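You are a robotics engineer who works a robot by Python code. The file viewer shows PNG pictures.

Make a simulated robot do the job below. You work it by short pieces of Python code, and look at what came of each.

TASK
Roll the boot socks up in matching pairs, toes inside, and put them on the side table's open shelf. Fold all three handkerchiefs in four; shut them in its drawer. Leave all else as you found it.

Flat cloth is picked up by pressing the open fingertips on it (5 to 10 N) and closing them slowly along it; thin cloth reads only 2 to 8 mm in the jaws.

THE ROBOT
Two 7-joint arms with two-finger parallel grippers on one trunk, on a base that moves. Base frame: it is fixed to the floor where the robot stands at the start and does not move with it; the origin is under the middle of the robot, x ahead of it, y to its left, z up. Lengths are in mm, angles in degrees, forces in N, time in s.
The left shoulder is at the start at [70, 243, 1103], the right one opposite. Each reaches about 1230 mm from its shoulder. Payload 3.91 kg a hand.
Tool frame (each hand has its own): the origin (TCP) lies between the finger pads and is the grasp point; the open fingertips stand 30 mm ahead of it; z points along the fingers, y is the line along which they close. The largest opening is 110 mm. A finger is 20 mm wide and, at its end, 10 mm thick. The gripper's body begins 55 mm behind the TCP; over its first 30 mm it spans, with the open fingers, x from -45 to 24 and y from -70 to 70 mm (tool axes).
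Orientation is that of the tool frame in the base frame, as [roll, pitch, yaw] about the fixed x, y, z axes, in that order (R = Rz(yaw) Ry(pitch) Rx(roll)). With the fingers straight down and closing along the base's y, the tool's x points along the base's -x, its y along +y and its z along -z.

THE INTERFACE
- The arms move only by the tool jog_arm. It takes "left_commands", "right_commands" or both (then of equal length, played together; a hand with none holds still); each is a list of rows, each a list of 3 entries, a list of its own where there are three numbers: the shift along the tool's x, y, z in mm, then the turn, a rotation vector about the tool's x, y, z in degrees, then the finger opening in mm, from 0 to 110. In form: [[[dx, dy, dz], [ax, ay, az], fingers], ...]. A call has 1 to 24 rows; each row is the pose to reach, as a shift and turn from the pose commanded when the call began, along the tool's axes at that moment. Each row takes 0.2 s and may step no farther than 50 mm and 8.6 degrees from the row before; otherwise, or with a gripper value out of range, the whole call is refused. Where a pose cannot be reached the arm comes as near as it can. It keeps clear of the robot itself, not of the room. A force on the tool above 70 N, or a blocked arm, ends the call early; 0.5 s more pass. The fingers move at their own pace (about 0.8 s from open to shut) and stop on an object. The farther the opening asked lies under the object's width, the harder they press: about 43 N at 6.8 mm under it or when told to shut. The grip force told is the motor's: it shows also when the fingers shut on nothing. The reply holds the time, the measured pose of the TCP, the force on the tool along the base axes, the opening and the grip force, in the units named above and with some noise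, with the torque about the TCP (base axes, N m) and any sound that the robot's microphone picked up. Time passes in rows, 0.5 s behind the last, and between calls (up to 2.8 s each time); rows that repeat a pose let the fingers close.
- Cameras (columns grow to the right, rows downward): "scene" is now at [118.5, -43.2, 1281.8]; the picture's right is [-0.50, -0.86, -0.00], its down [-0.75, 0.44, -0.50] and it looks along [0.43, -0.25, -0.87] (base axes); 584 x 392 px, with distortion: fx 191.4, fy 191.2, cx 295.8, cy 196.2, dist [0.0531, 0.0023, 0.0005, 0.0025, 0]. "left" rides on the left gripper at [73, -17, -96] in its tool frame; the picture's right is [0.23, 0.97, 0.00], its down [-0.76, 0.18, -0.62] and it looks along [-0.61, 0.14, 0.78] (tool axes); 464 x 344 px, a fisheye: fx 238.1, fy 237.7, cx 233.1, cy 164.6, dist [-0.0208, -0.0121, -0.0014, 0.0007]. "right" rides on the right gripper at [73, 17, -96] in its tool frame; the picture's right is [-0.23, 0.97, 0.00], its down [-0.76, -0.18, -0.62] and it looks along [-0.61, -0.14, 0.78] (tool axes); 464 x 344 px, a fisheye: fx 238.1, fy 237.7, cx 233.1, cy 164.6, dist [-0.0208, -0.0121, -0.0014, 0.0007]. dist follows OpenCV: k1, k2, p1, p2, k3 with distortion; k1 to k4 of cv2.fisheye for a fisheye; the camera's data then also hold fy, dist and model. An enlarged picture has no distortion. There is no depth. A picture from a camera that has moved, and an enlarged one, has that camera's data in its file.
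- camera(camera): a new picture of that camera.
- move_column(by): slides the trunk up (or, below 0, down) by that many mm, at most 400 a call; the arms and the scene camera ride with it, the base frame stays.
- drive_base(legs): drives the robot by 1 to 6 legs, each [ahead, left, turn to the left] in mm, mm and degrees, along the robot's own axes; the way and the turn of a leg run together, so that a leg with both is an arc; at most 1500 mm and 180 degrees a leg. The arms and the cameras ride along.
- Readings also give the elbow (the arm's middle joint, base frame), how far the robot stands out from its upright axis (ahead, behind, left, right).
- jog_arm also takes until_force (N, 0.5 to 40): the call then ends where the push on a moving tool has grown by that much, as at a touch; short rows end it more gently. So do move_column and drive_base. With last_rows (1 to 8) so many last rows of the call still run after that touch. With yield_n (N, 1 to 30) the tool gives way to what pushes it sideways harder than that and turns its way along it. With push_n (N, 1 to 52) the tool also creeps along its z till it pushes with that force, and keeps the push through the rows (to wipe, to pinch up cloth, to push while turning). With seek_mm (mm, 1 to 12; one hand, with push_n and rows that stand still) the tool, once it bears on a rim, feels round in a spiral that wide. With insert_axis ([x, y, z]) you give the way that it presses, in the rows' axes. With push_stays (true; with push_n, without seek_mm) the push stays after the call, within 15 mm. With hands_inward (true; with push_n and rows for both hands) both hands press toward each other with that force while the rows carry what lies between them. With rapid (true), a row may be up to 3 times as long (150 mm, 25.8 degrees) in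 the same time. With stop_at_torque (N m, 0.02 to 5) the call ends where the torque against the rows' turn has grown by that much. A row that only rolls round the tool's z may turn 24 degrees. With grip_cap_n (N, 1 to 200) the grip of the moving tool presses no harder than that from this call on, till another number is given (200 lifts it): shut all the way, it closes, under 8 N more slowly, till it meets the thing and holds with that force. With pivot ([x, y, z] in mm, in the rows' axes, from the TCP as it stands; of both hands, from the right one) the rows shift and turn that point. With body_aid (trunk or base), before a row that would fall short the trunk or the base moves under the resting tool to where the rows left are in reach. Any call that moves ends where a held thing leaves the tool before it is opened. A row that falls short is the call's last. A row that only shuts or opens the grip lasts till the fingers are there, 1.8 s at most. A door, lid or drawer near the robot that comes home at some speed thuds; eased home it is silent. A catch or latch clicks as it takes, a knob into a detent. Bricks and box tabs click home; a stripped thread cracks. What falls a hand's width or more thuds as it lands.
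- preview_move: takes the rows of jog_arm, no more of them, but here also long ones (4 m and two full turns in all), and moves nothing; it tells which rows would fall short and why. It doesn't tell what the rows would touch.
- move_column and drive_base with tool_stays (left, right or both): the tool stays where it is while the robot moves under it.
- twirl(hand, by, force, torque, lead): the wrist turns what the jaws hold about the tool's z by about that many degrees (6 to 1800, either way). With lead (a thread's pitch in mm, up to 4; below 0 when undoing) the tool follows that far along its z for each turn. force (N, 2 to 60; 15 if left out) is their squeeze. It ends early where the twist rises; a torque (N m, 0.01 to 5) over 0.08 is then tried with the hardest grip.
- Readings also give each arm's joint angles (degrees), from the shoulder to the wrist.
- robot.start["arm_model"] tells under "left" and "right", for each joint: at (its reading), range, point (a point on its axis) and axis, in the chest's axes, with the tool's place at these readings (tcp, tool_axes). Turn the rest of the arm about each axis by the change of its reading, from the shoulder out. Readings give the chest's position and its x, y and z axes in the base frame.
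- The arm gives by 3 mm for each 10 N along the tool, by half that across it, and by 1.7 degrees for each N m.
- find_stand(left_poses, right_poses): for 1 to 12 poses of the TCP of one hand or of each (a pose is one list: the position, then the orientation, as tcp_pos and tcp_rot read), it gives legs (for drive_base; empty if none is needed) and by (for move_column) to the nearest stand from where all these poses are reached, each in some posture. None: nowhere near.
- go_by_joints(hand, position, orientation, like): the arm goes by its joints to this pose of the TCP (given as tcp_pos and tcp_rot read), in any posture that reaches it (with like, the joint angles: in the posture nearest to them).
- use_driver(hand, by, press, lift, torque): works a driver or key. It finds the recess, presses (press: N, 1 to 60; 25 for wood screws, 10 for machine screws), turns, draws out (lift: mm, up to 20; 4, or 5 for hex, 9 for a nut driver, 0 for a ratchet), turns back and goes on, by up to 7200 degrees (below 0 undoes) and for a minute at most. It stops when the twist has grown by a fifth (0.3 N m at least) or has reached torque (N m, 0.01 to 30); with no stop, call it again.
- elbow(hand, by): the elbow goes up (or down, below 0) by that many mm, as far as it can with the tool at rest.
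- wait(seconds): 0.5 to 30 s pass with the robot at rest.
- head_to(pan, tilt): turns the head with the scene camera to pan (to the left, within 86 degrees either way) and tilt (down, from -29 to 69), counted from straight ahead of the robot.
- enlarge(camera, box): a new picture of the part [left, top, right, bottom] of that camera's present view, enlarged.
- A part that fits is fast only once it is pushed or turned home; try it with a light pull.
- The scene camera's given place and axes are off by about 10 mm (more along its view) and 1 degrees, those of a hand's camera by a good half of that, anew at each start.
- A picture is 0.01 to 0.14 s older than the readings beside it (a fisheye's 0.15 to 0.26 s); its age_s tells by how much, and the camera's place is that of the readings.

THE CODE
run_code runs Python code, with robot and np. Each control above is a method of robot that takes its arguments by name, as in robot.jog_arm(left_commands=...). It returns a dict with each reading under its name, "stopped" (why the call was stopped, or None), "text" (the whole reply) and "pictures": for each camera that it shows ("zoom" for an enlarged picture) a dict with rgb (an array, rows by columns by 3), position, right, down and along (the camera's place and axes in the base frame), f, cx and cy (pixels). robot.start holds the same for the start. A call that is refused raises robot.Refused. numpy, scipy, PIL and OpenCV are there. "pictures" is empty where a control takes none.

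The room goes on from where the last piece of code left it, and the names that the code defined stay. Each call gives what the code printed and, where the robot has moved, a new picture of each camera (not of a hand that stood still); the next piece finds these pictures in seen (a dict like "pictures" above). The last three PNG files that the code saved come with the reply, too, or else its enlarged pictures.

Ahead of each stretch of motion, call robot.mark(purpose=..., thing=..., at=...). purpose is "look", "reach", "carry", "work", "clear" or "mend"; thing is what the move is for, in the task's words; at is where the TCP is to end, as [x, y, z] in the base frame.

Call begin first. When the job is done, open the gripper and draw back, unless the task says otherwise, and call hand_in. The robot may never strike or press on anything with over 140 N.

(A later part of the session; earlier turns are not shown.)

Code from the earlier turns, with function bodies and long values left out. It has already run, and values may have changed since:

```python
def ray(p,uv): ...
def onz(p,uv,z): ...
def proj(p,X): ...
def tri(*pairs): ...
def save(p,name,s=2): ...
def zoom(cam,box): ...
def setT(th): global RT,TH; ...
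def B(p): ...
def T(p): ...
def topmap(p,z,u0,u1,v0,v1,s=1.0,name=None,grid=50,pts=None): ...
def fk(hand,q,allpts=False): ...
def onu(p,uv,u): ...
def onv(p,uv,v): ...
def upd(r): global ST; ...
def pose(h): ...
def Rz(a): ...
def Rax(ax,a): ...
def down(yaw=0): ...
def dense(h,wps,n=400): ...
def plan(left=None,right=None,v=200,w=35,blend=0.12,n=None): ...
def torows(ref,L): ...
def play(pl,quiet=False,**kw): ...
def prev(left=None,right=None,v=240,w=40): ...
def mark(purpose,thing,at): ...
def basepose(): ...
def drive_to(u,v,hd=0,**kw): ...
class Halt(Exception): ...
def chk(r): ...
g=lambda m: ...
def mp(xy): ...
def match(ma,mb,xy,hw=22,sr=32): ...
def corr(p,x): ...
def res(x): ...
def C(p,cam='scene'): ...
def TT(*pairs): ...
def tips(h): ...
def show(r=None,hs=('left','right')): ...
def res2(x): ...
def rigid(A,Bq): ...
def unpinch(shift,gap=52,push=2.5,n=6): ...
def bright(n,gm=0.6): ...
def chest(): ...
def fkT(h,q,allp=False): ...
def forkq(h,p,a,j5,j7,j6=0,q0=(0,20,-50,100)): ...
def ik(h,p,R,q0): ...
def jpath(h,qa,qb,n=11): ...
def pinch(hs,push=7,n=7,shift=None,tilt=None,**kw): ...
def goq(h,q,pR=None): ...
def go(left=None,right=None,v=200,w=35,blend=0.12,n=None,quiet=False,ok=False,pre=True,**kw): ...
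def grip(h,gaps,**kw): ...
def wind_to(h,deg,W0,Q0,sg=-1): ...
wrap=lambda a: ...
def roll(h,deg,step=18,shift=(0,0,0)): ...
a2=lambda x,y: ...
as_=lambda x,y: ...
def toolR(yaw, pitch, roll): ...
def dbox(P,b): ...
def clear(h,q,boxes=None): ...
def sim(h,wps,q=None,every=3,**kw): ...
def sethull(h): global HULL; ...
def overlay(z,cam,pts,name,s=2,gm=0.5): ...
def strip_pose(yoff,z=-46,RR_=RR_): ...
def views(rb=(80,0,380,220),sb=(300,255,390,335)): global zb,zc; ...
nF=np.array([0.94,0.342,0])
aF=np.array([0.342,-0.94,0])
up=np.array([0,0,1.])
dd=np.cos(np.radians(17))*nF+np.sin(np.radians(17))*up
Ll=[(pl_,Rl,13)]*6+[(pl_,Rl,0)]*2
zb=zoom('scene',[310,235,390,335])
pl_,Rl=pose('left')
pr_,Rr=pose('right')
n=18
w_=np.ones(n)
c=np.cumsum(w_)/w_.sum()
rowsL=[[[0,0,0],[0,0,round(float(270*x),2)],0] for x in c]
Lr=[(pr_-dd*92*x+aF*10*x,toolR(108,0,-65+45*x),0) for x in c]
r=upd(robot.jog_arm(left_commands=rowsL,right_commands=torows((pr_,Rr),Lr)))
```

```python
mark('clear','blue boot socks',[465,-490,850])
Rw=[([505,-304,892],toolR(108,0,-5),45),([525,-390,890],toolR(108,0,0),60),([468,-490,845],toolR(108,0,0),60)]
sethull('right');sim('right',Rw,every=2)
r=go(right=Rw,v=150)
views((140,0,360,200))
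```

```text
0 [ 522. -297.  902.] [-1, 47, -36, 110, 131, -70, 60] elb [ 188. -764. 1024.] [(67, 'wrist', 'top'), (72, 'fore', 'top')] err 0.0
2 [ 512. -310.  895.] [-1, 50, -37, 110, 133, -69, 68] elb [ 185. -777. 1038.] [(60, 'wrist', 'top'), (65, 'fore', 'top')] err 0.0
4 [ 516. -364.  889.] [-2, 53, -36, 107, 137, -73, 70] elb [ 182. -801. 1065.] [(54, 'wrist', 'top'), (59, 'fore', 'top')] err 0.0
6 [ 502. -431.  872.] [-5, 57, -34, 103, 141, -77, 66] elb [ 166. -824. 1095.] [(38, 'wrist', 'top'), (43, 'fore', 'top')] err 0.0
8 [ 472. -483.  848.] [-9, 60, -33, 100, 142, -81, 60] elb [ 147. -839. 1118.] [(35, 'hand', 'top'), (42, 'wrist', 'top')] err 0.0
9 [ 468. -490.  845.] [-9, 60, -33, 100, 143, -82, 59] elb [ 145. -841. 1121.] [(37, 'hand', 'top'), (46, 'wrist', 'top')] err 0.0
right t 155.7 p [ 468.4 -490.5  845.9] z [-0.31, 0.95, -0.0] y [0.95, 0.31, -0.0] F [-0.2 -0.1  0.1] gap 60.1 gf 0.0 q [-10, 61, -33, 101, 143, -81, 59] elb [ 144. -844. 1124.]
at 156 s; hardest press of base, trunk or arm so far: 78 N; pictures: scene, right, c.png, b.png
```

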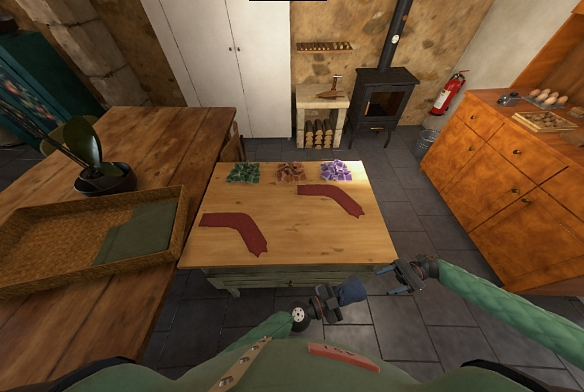

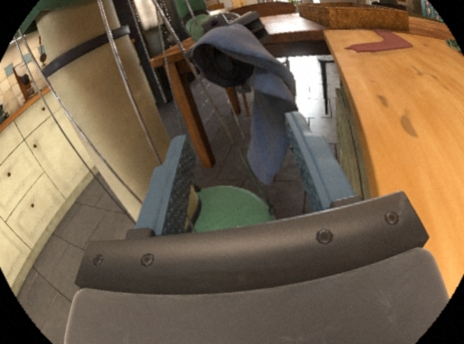

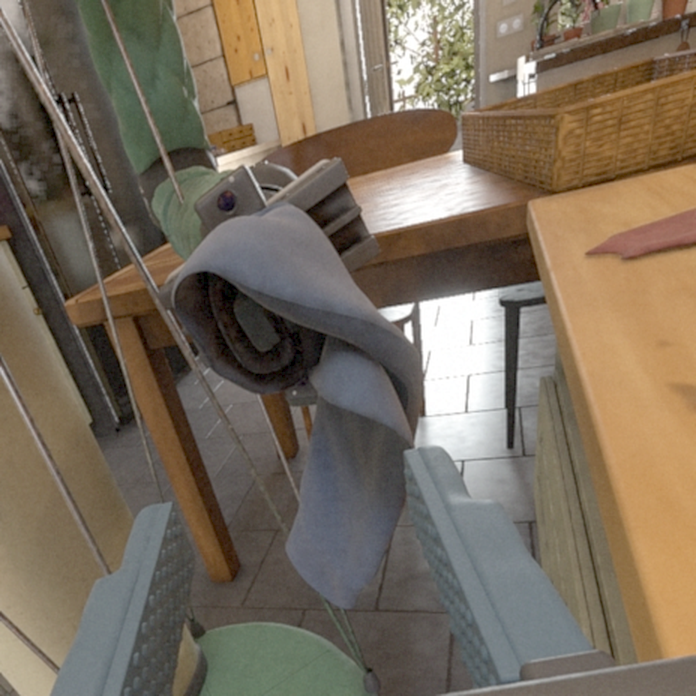

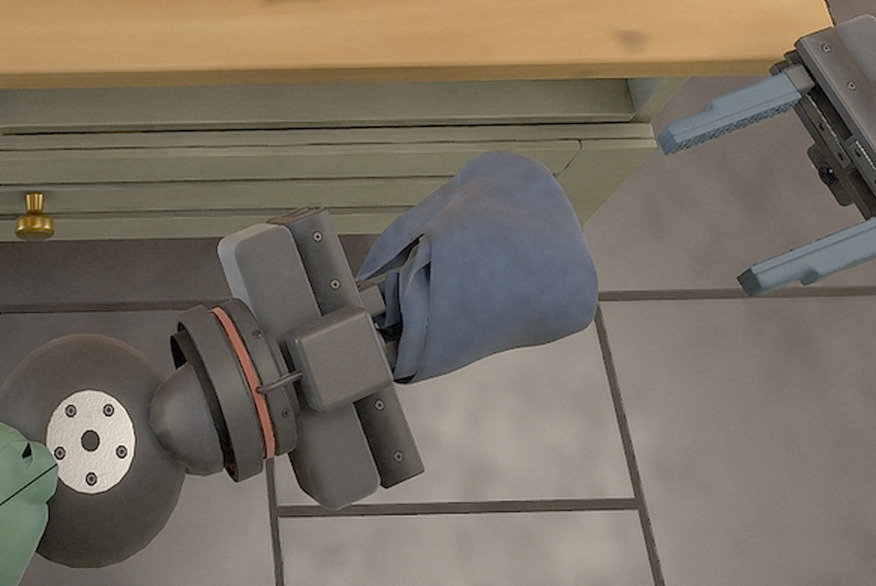

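```python
mark('work','blue boot socks',pl_)
r=roll('left',170)
views((140,0,360,200))
```

```text
left t 159.1 p [ 418.2 -328.2  870.7] z [0.34, -0.94, 0.0] y [-0.93, -0.34, -0.14] F [-0.5 -0.1 -1.3] gap 3.9 gf 43.1 q [-1, 27, -67, 116, -6, 0, -174] elb [175. 320. 907.]
["left joints allow a turn about the tool's z of: [150.0, -360.0]"]
at 160 s; hardest press of base, trunk or arm so far: 78 N; pictures: scene, left, c.png, b.png
```

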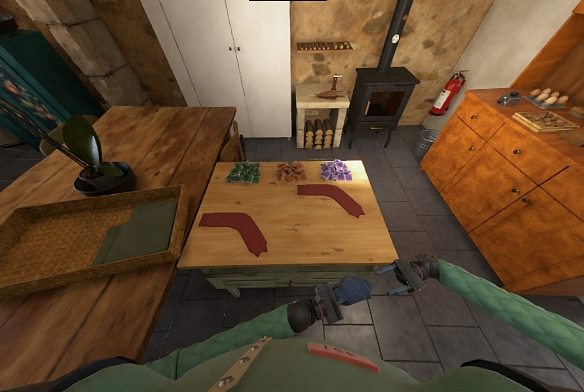

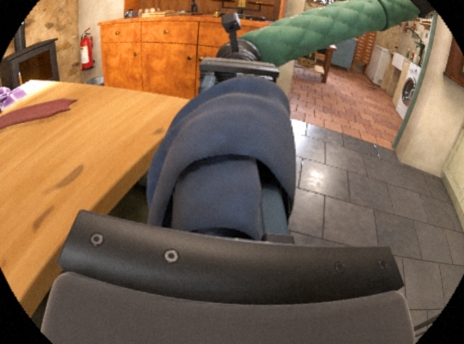

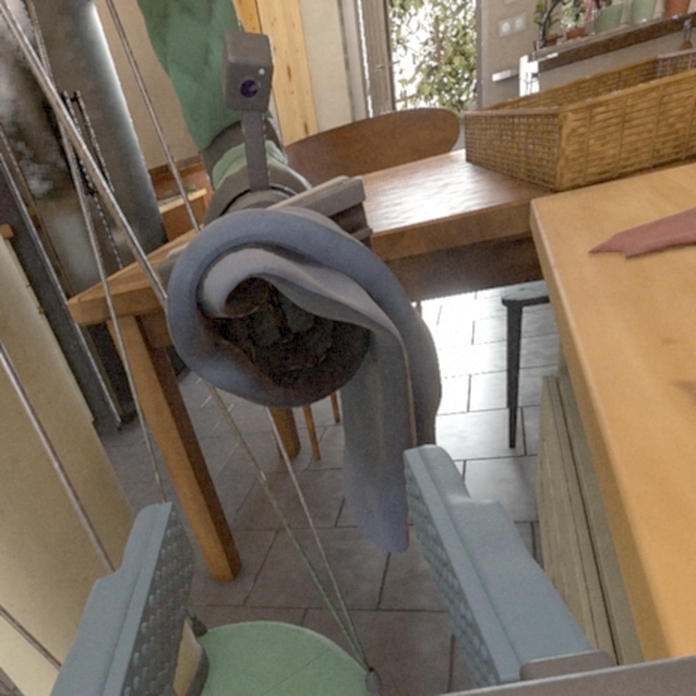

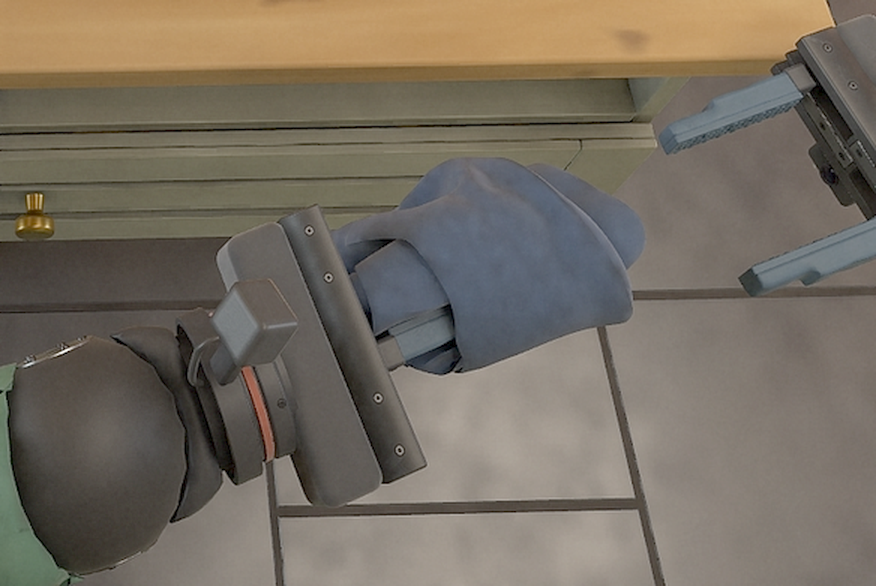

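```python
r=roll('left',142)
views((140,0,360,200))
```

```text
left t 161.9 p [ 418.4 -328.4  870.6] z [0.34, -0.94, -0.0] y [0.81, 0.29, -0.5] F [-0.1 -0.3 -1.5] gap 3.8 gf 42.3 q [-1, 27, -67, 116, -147, 0, -174] elb [176. 321. 908.]
["left joints allow a turn about the tool's z of: [10.0, -360.0]"]
at 163 s; hardest press of base, trunk or arm so far: 78 N; pictures: scene, left, c.png, b.png
```

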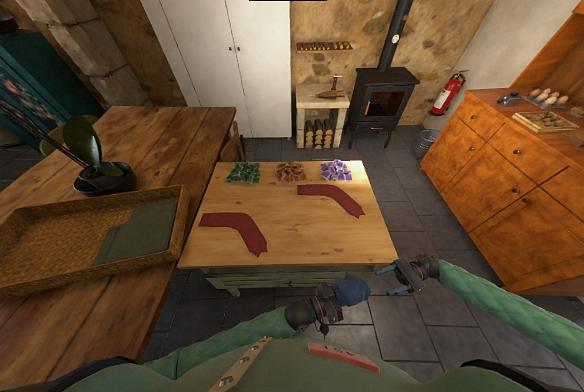

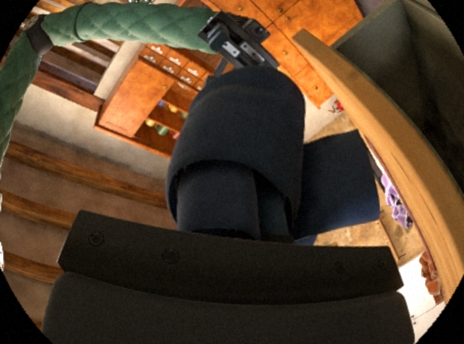

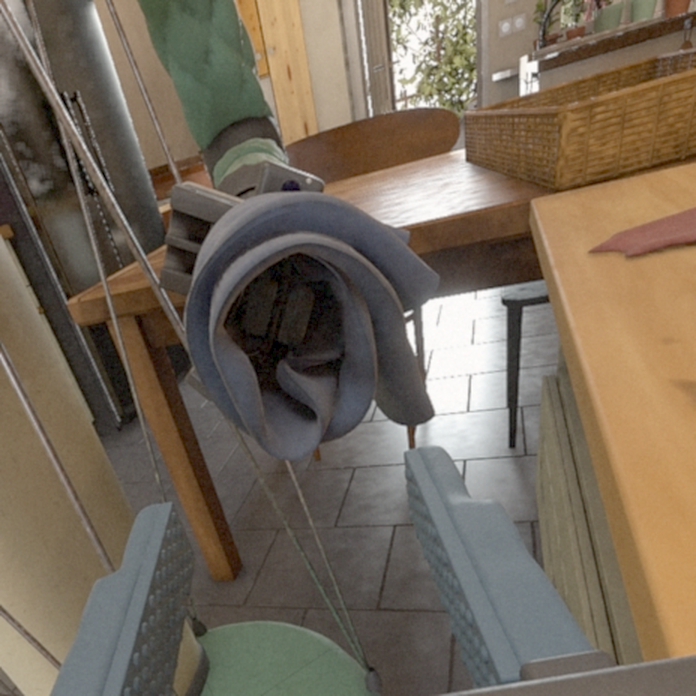

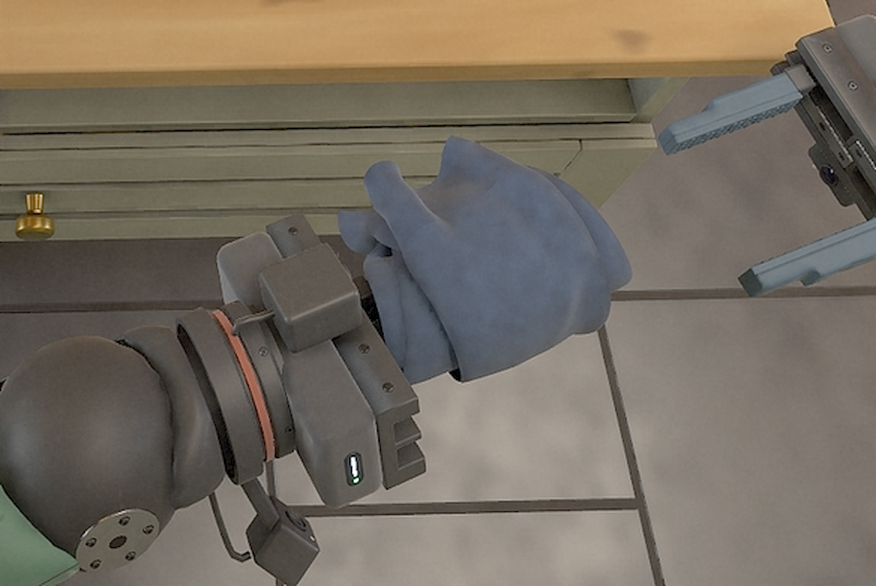

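```python
p,R=pose('left')
zb=zoom('scene',[315,265,385,320]);overlay(zb,'scene',[p+R@[0,0,z] for z in(-55,0,30,50,70)]+[p+R@[0,0,50]+nF*x for x in(-40,40)],'b.png',s=2,gm=0.6)
zc=zoom('right',[170,0,320,140]);overlay(zc,'right',[p+R@[0,0,z] for z in(30,60)]+[p+R@[0,0,55]+nF*x+up*y for x,y in((-30,0),(30,0),(0,30),(0,-30))],'c.png',s=1.6,gm=0.5)
```

```text
at 163 s; hardest press of base, trunk or arm so far: 78 N; pictures: b.png, c.png
```

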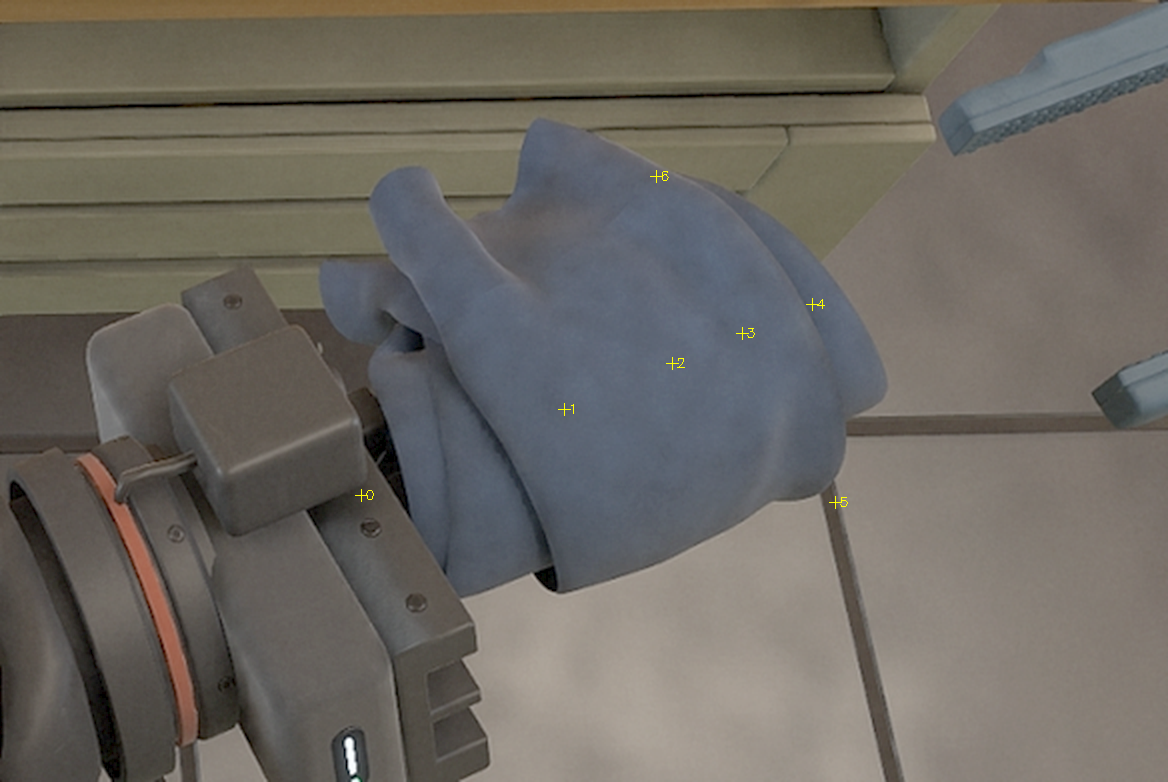

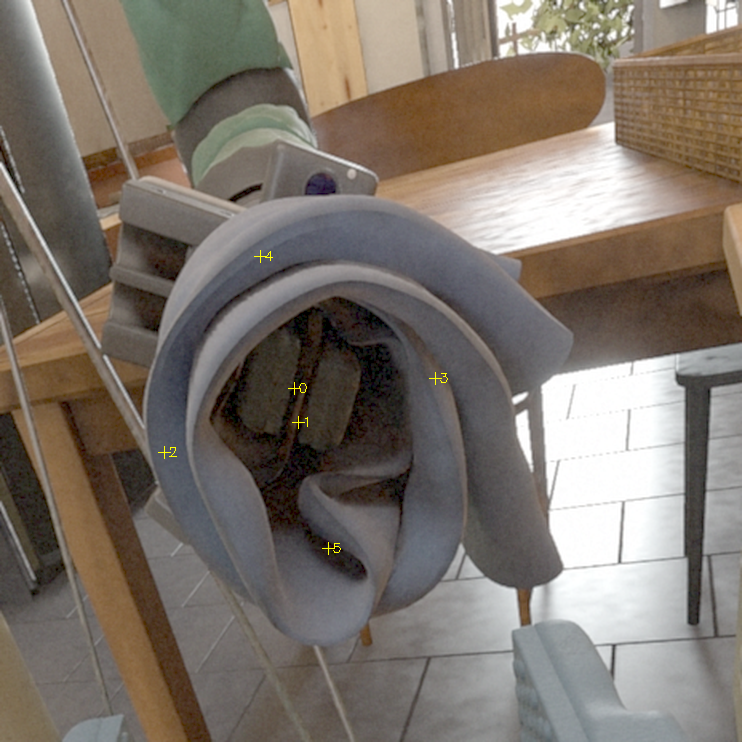

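```python
p,R=pose('left');RG=toolR(110,0,0)
pg=p+R@[0,0,65]+nF*5+up*-7;print(pg)
mark('reach','blue boot socks',pg)
Rw=[(pg-RG[:,2]*55,RG,100),(pg,RG,100)]
sethull('right');sim('right',Rw,every=2)
r=go(right=Rw,v=90)
r=grip('right',[70,45,25,10,0,0])
views((60,0,400,240))
```

```text
[ 445.1 -387.9  863.4]
0 [ 468. -482.  849.] [-9, 61, -33, 101, 142, -81, 60] elb [ 147. -842. 1120.] [(39, 'hand', 'top'), (43, 'wrist', 'top')] err 0.0
2 [ 457. -422.  862.] [-8, 59, -35, 106, 139, -76, 63] elb [ 148. -831. 1104.] [(33, 'wrist', 'top'), (38, 'fore', 'top')] err 0.0
4 [ 445. -388.  863.] [-8, 57, -36, 109, 137, -73, 65] elb [ 146. -823. 1092.] [(38, 'wrist', 'top'), (43, 'fore', 'top')] err 0.0
right t 165.1 p [ 444.6 -387.9  862.9] z [-0.34, 0.94, 0.0] y [0.94, 0.34, 0.0] F [-0.2 -0.3  0.1] gap 100.1 gf 0.1 q [-9, 57, -36, 109, 137, -73, 65] elb [ 143. -823. 1091.]
left t 173.4 p [ 417.4 -327.4  870.3] z [0.34, -0.94, -0.0] y [0.82, 0.29, -0.5] F [-2.8  2.3 -1.3] gap 3.6 gf 42.9 q [-1, 27, -67, 116, -148, 0, -174] elb [176. 322. 908.]
right t 173.4 p [ 445.8 -389.   863.4] z [-0.34, 0.94, 0.0] y [0.94, 0.34, 0.0] F [ 2.3 -2.8  0.6] gap 9.0 gf 5.5 q [-9, 57, -36, 109, 137, -73, 65] elb [ 142. -824. 1092.]
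at 174 s; hardest press of base, trunk or arm so far: 78 N; pictures: scene, right, c.png, b.png
```

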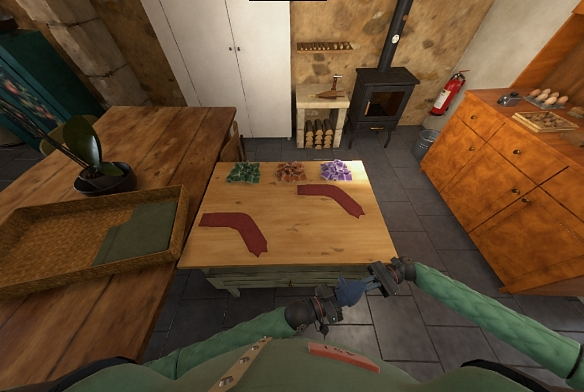

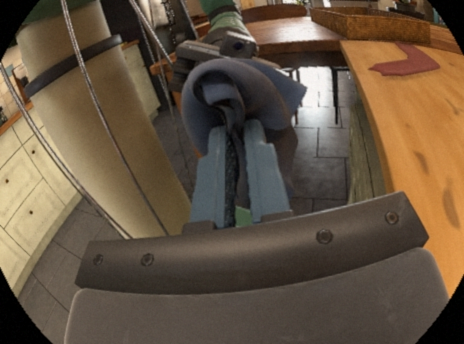

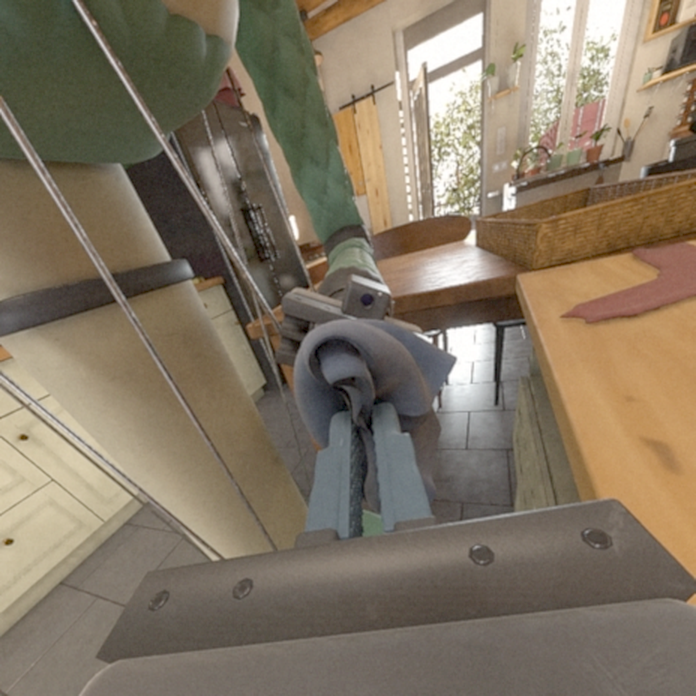

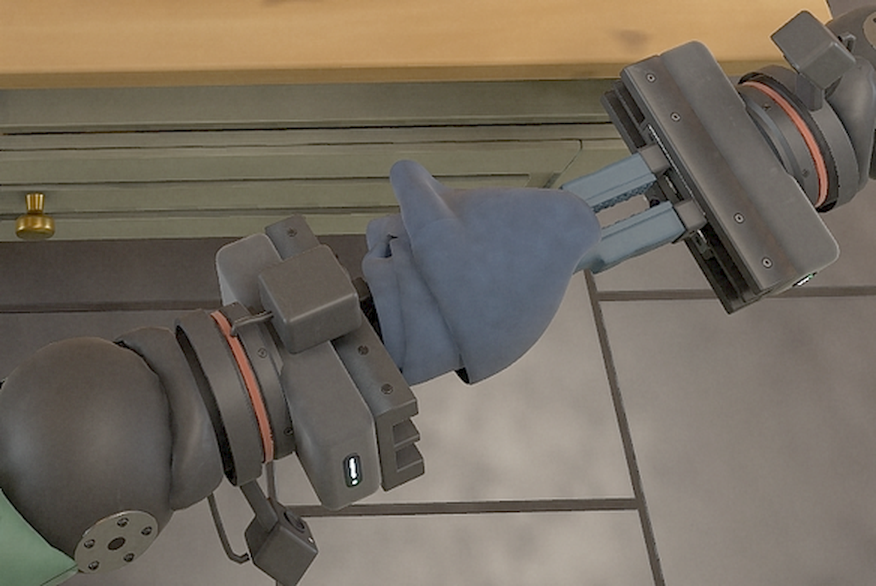

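```python
pl_,Rl=pose('left');pr_=pg.copy()
mark('clear','blue boot socks',pl_)
Ll=[(pl_,Rl@Rz(a),g_) for a,g_ in ((0,17),(-4,17),(-10,17),(-17,13),(-24,10),(-28,10),(-30,10),(-30,10),(-30,10),(-30,10),(-30,10),(-30,10))]
Lr=[(pr_+aF*d,RG,0) for d in (2,4,5,5,6,9,15,23,31,38,43,45)]
r=play({'left':Ll,'right':Lr});chk(r)
views((120,20,360,200),(315,260,395,325))
```

```text
left t 176.5 p [ 418.6 -328.4  870.5] z [0.34, -0.94, -0.0] y [0.47, 0.17, -0.86] F [ 0.1 -1.  -1.6] gap 9.0 gf 0.1 q [-1, 27, -67, 116, -133, 0, -158] elb [178. 320. 908.]
right t 176.5 p [ 459.7 -429.3  863.2] z [-0.35, 0.94, -0.01] y [0.94, 0.35, -0.0] F [-0.7  0.6  0.3] gap 5.6 gf 37.7 q [-8, 59, -34, 106, 139, -77, 64] elb [ 148. -834. 1107.]
at 176 s; hardest press of base, trunk or arm so far: 78 N; pictures: scene, right, left, c.png, b.png
```

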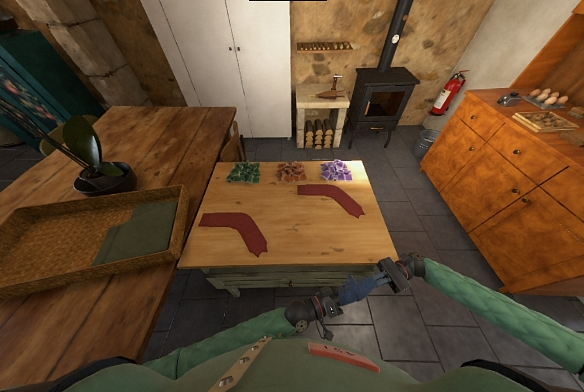

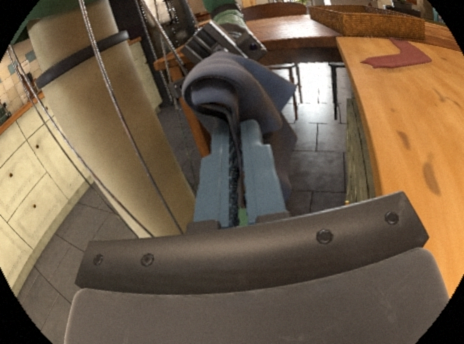

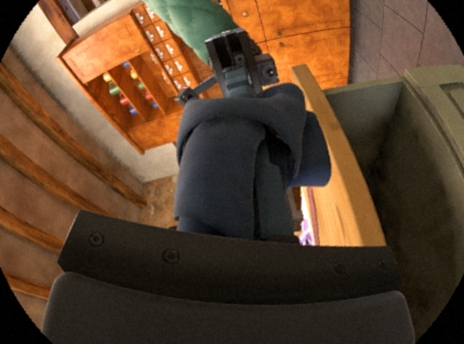

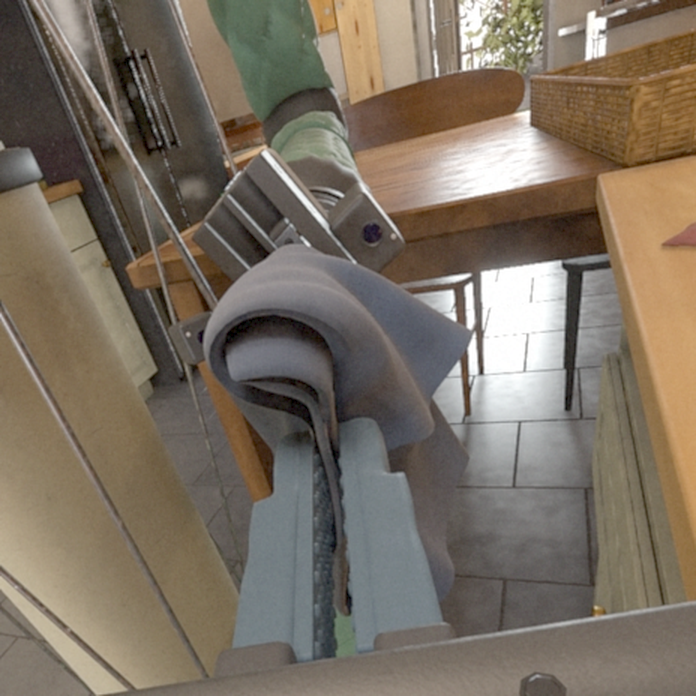

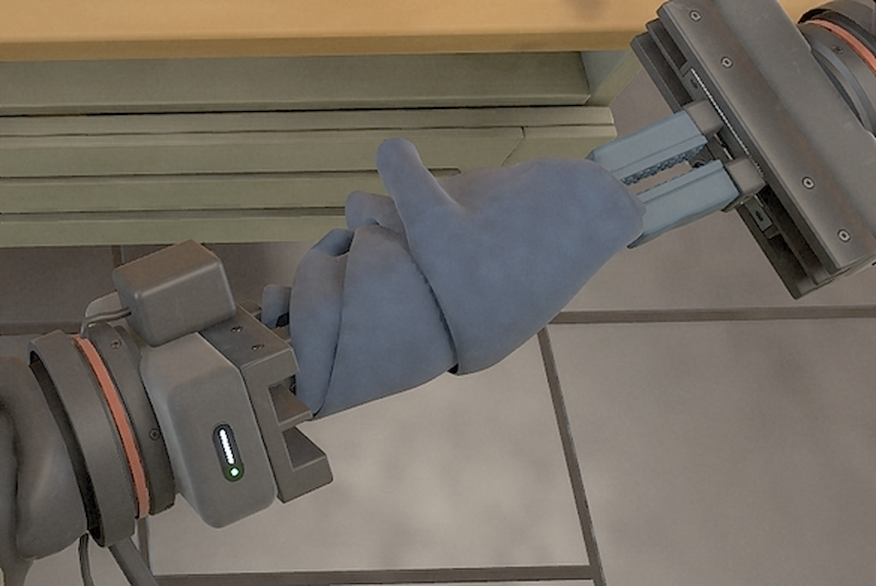

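```python
mark('mend','blue boot socks',pg)
pl_,Rl=pose('left');pr_,_=pose('right')
Ll=[(pl_,Rl,0)]*7
Lr=[(pr_-aF*d,RG,g_) for d,g_ in ((4,0),(12,0),(22,0),(31,0),(36,20),(36,50),(34,70))]
r=play({'left':Ll,'right':Lr});chk(r)
r=go(right=[([470,-470,850],RG,60)],v=150)
views((140,0,360,200))
```

```text
left t 178.5 p [ 418.5 -328.5  870.9] z [0.34, -0.94, -0.0] y [0.47, 0.17, -0.87] F [ 0.1 -0.2 -1.1] gap 4.1 gf 26.0 q [-1, 27, -67, 116, -133, 0, -158] elb [175. 320. 907.]
right t 178.5 p [ 448.1 -397.5  863. ] z [-0.34, 0.94, 0.0] y [0.94, 0.34, 0.0] F [ 0.3 -0.5  0.1] gap 69.6 gf 0.2 q [-9, 58, -35, 109, 138, -74, 65] elb [ 143. -826. 1094.]
right t 180.0 p [ 469.8 -469.3  850.5] z [-0.34, 0.94, -0.0] y [0.94, 0.34, -0.0] F [-0.1  0.1  0.5] gap 59.6 gf 0.1 q [-8, 60, -34, 102, 141, -80, 61] elb [ 151. -839. 1115.]
at 180 s; hardest press of base, trunk or arm so far: 78 N; pictures: scene, right, left, c.png, b.png
```

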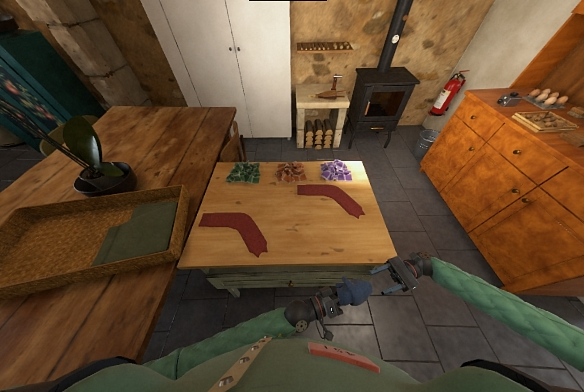

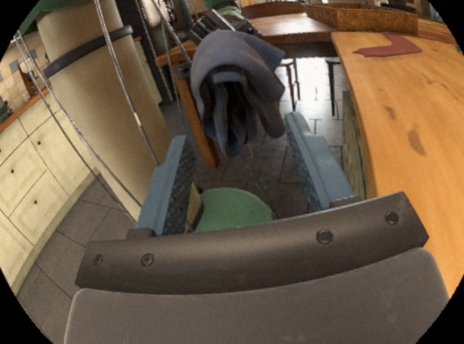

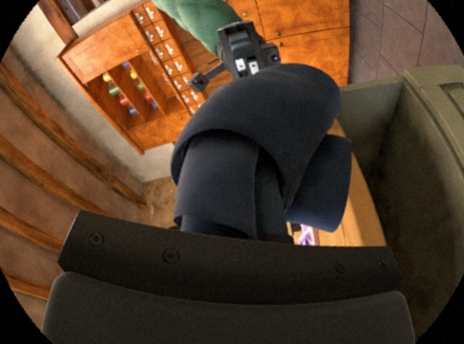

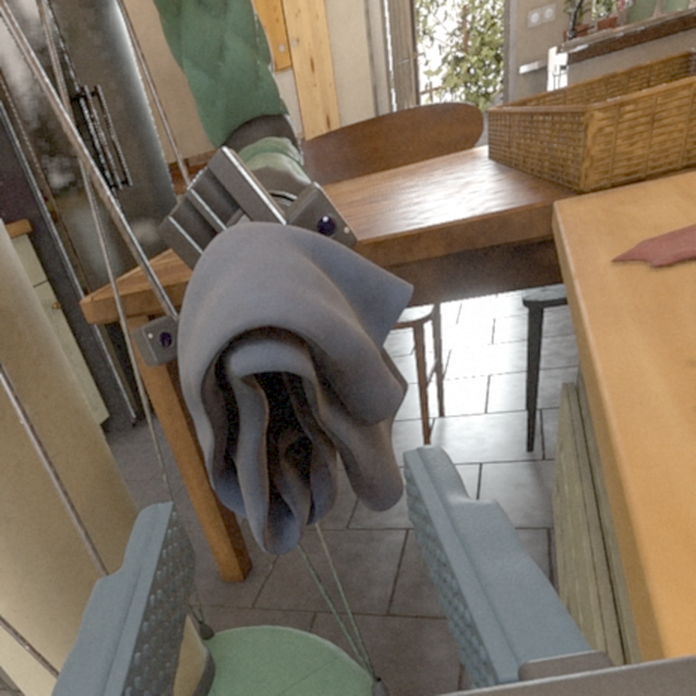

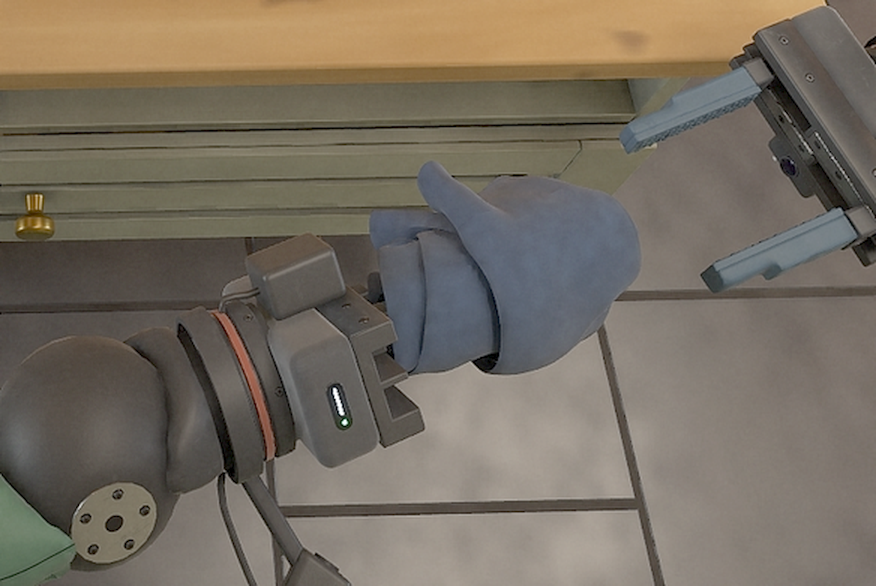

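```python
mark('mend','blue boot socks',pl_)
r=roll('left',-308,step=23);r=roll('left',-308,step=23)
views((120,0,380,240))
```

```text
left t 183.7 p [ 418.9 -328.1  870.7] z [0.34, -0.94, 0.0] y [0.93, 0.33, -0.14] F [-0.1 -0.  -1.3] gap 4.1 gf 27.2 q [-1, 27, -67, 116, 18, 0, -2] elb [177. 321. 908.]
["left joints allow a turn about the tool's z of: [350.0, -320.0]"]
left t 187.2 p [ 418.5 -328.1  870.9] z [0.34, -0.94, 0.0] y [0.68, 0.25, 0.69] F [-0.2 -0.2 -1.7] gap 4.1 gf 43.4 q [-1, 27, -67, 116, 165, 0, 160] elb [174. 320. 908.]
["left joints allow a turn about the tool's z of: [360.0, -10.0]"]
at 188 s; hardest press of base, trunk or arm so far: 78 N; pictures: scene, left, c.png, b.png
```

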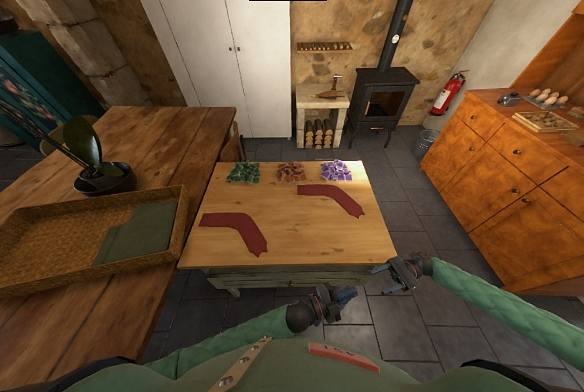

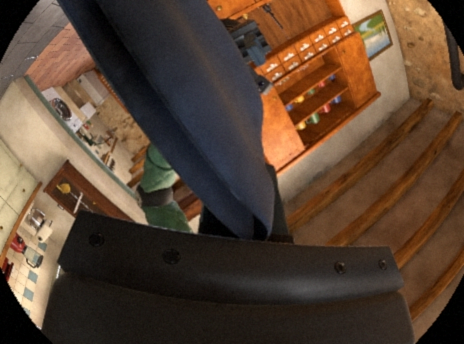

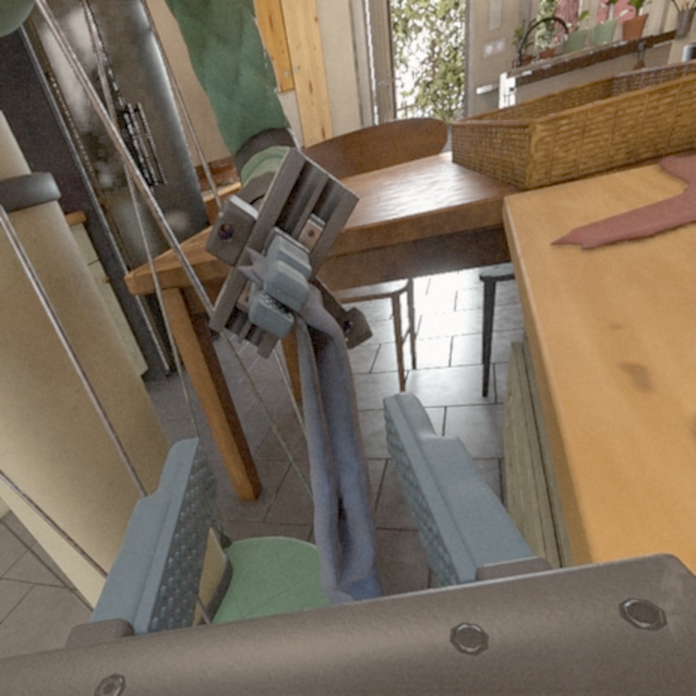

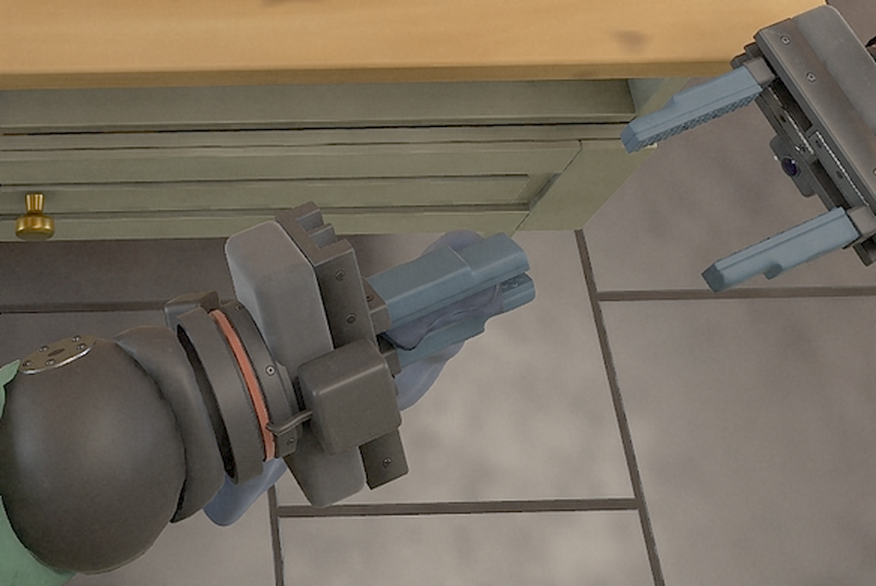

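```python
p,R=pose('left');RG=toolR(108,0,0)
pg=p+aF*5+nF*21-up*47;print(pg)
Rw=[(pg-RG[:,2]*85,RG,60),(pg,RG,55)]
sethull('right');sim('right',Rw,every=1)
```

```text
[ 439.9 -325.6  823.9]
0 [ 470. -461.  847.] [-8, 59, -34, 101, 141, -80, 61] elb [ 152. -834. 1108.] [(27, 'wrist', 'top'), (32, 'fore', 'top')] err 0.0
1 [ 468. -435.  836.] [-7, 57, -35, 102, 139, -78, 62] elb [ 152. -822. 1091.] [(8, 'wrist', 'top'), (13, 'fore', 'top')] err 0.0
2 [ 461. -398.  828.] [-7, 55, -37, 103, 137, -75, 63] elb [ 150. -809. 1073.] [(2, 'wrist', 'top'), (7, 'fore', 'top')] err 0.0
3 [ 452. -362.  824.] [-7, 52, -38, 105, 135, -72, 64] elb [ 147. -796. 1057.] [(5, 'wrist', 'top'), (10, 'fore', 'top')] err 0.0
4 [ 443. -335.  824.] [-7, 51, -39, 106, 133, -70, 65] elb [ 145. -787. 1047.] [(11, 'wrist', 'top'), (16, 'fore', 'top')] err 0.0
5 [ 440. -326.  824.] [-7, 51, -40, 107, 133, -69, 66] elb [ 145. -784. 1044.] [(13, 'wrist', 'top'), (18, 'fore', 'top')] err 0.0
at 188 s; hardest press of base, trunk or arm so far: 78 N; pictures: none, as the robot has not moved
```

```python
RG=toolR(100,0,0)
Rw=[(pg-RG[:,2]*85,RG,60),(pg,RG,50)]
sim('right',Rw,every=2)
mark('mend','blue boot socks',pg)
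r=go(right=Rw,v=110)
views((60,0,400,240))
```

```text
0 [ 468. -461.  847.] [-8, 59, -34, 102, 141, -79, 61] elb [ 149. -835. 1110.] [(29, 'wrist', 'top'), (34, 'fore', 'top')] err 0.0
2 [ 454. -400.  828.] [-12, 55, -34, 105, 140, -69, 61] elb [ 126. -814. 1083.] [(21, 'wrist', 'top'), (24, 'hand', 'top')] err 0.0
4 [ 442. -335.  824.] [-11, 52, -37, 108, 136, -63, 63] elb [ 121. -791. 1055.] [(29, 'hand', 'top'), (33, 'wrist', 'top')] err 0.0
5 [ 440. -326.  824.] [-11, 51, -37, 108, 135, -62, 63] elb [ 122. -788. 1051.] [(31, 'hand', 'top'), (35, 'wrist', 'top')] err 0.0
right t 190.3 p [ 439.3 -325.2  824.4] z [-0.17, 0.98, 0.01] y [0.98, 0.17, 0.0] F [-0.1 -0.2  0.5] gap 49.6 gf 0.1 q [-12, 51, -37, 109, 135, -62, 64] elb [ 118. -787. 1049.]
at 191 s; hardest press of base, trunk or arm so far: 78 N; pictures: scene, right, c.png, b.png
```

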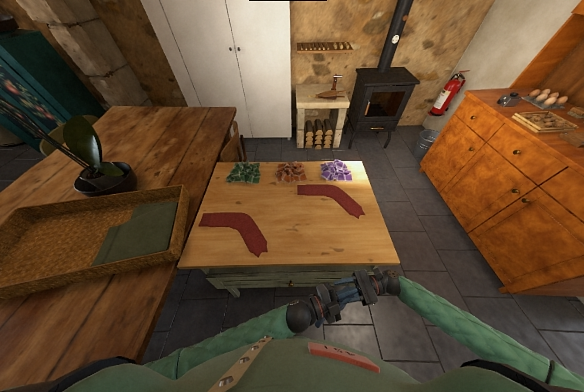

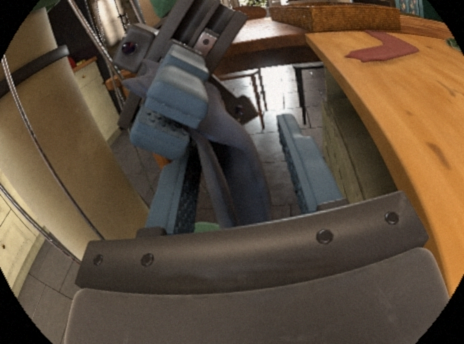

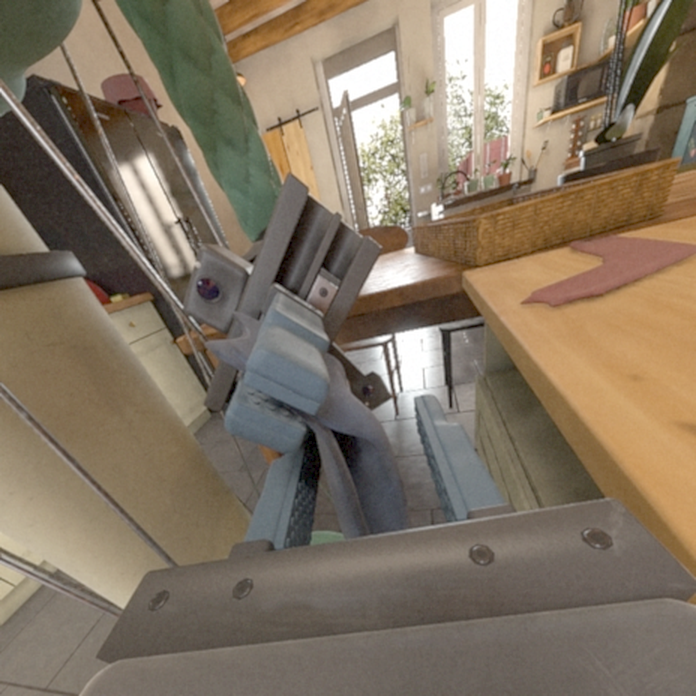

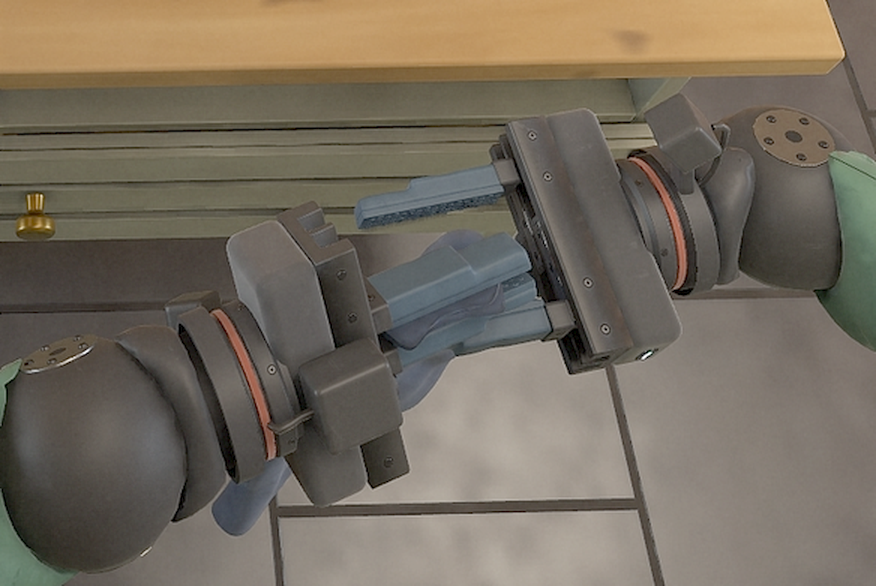

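```python
r=grip('right',[30,10,0,0])
pl_,Rl=pose('left');pr_,_=pose('right')
Ll=[(pl_,Rl,g_) for g_ in (20,20,20,20,20,20,20,20,20)]
Lr=[(pg+aF*d+up*min(d,2),RG,0) for d in (0,0,2,8,16,24,29,30,30)]
r=play({'left':Ll,'right':Lr});chk(r)
views((60,0,400,240),(315,265,375,320))
```

```text
left t 192.5 p [ 418.8 -328.1  870.6] z [0.34, -0.94, 0.0] y [0.67, 0.25, 0.7] F [ 1.9  0.  -3.2] gap 4.1 gf 42.9 q [-1, 27, -67, 116, 165, 0, 160] elb [176. 320. 908.]
right t 192.5 p [ 439.3 -325.6  824.3] z [-0.18, 0.98, 0.0] y [0.98, 0.18, 0.0] F [-1.9 -0.2  1.9] gap 4.1 gf 42.8 q [-12, 51, -37, 109, 135, -62, 64] elb [ 118. -787. 1049.]
left t 194.4 p [ 418.7 -328.   870.4] z [0.34, -0.94, 0.0] y [0.67, 0.25, 0.7] F [-0.2 -0.3 -1.3] gap 20.0 gf 0.1 q [-1, 27, -67, 116, 165, 0, 160] elb [176. 320. 908.]
right t 194.4 p [ 451.  -353.7  825.9] z [-0.17, 0.99, 0.0] y [0.99, 0.17, 0.0] F [0.1 0.  0.1] gap 3.9 gf 42.3 q [-11, 53, -36, 107, 137, -64, 62] elb [ 124. -799. 1062.]
at 195 s; hardest press of base, trunk or arm so far: 78 N; pictures: scene, right, left, c.png, b.png
```

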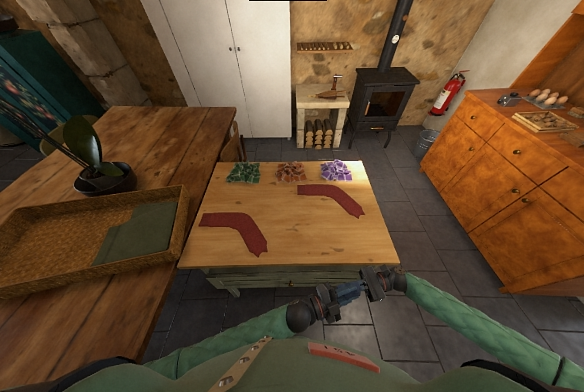

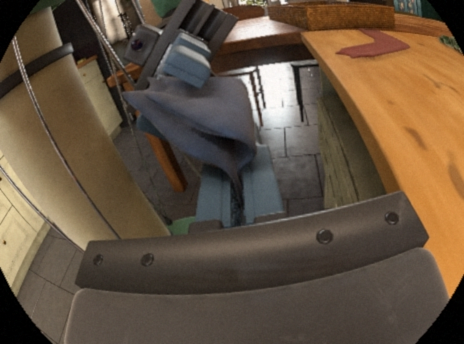

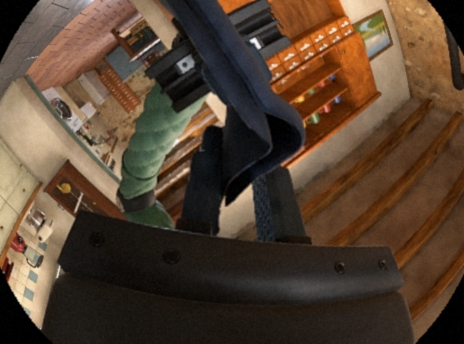

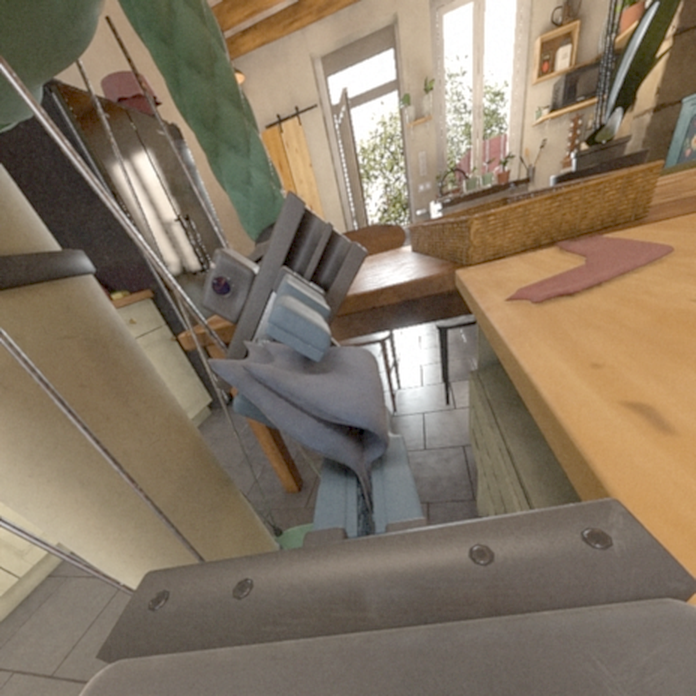

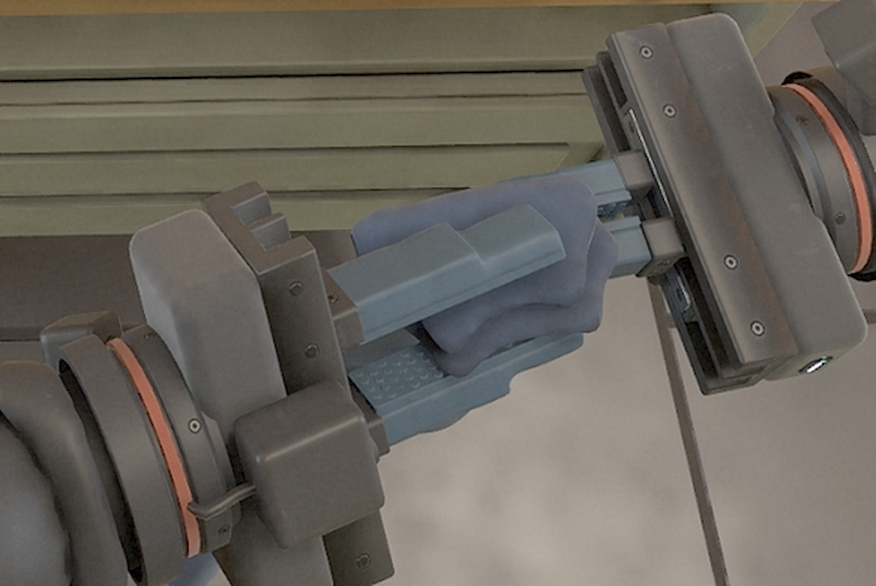

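```python
r=grip('left',[0,0,0])
pr_,_=pose('right')
mark('clear','blue boot socks',[465,-485,848])
r=go(right=[(pr_+[0,0,0],RG,45),(pr_-RG[:,2]*70,RG,55),([465,-490,848],toolR(106,0,0),60)],v=140)
views((120,0,380,240),(315,265,375,320))
```

```text
left t 196.4 p [ 418.5 -328.4  871. ] z [0.34, -0.94, 0.0] y [0.68, 0.24, 0.7] F [ 0.1 -0.3 -1.3] gap 3.6 gf 43.5 q [-1, 27, -67, 116, 165, 0, 160] elb [177. 320. 908.]
right t 196.4 p [ 450.9 -353.7  825.8] z [-0.17, 0.98, 0.0] y [0.98, 0.17, 0.0] F [ 0.  -0.1  0.1] gap 3.9 gf 43.0 q [-11, 53, -36, 107, 137, -64, 62] elb [ 123. -800. 1062.]
right t 198.7 p [ 464.5 -490.   848.6] z [-0.27, 0.96, -0.0] y [0.96, 0.27, -0.01] F [-0.2 -0.1  0.5] gap 59.5 gf 0.1 q [-12, 61, -31, 102, 144, -79, 59] elb [ 134. -847. 1128.]
at 199 s; hardest press of base, trunk or arm so far: 78 N; pictures: scene, right, left, c.png, b.png
```

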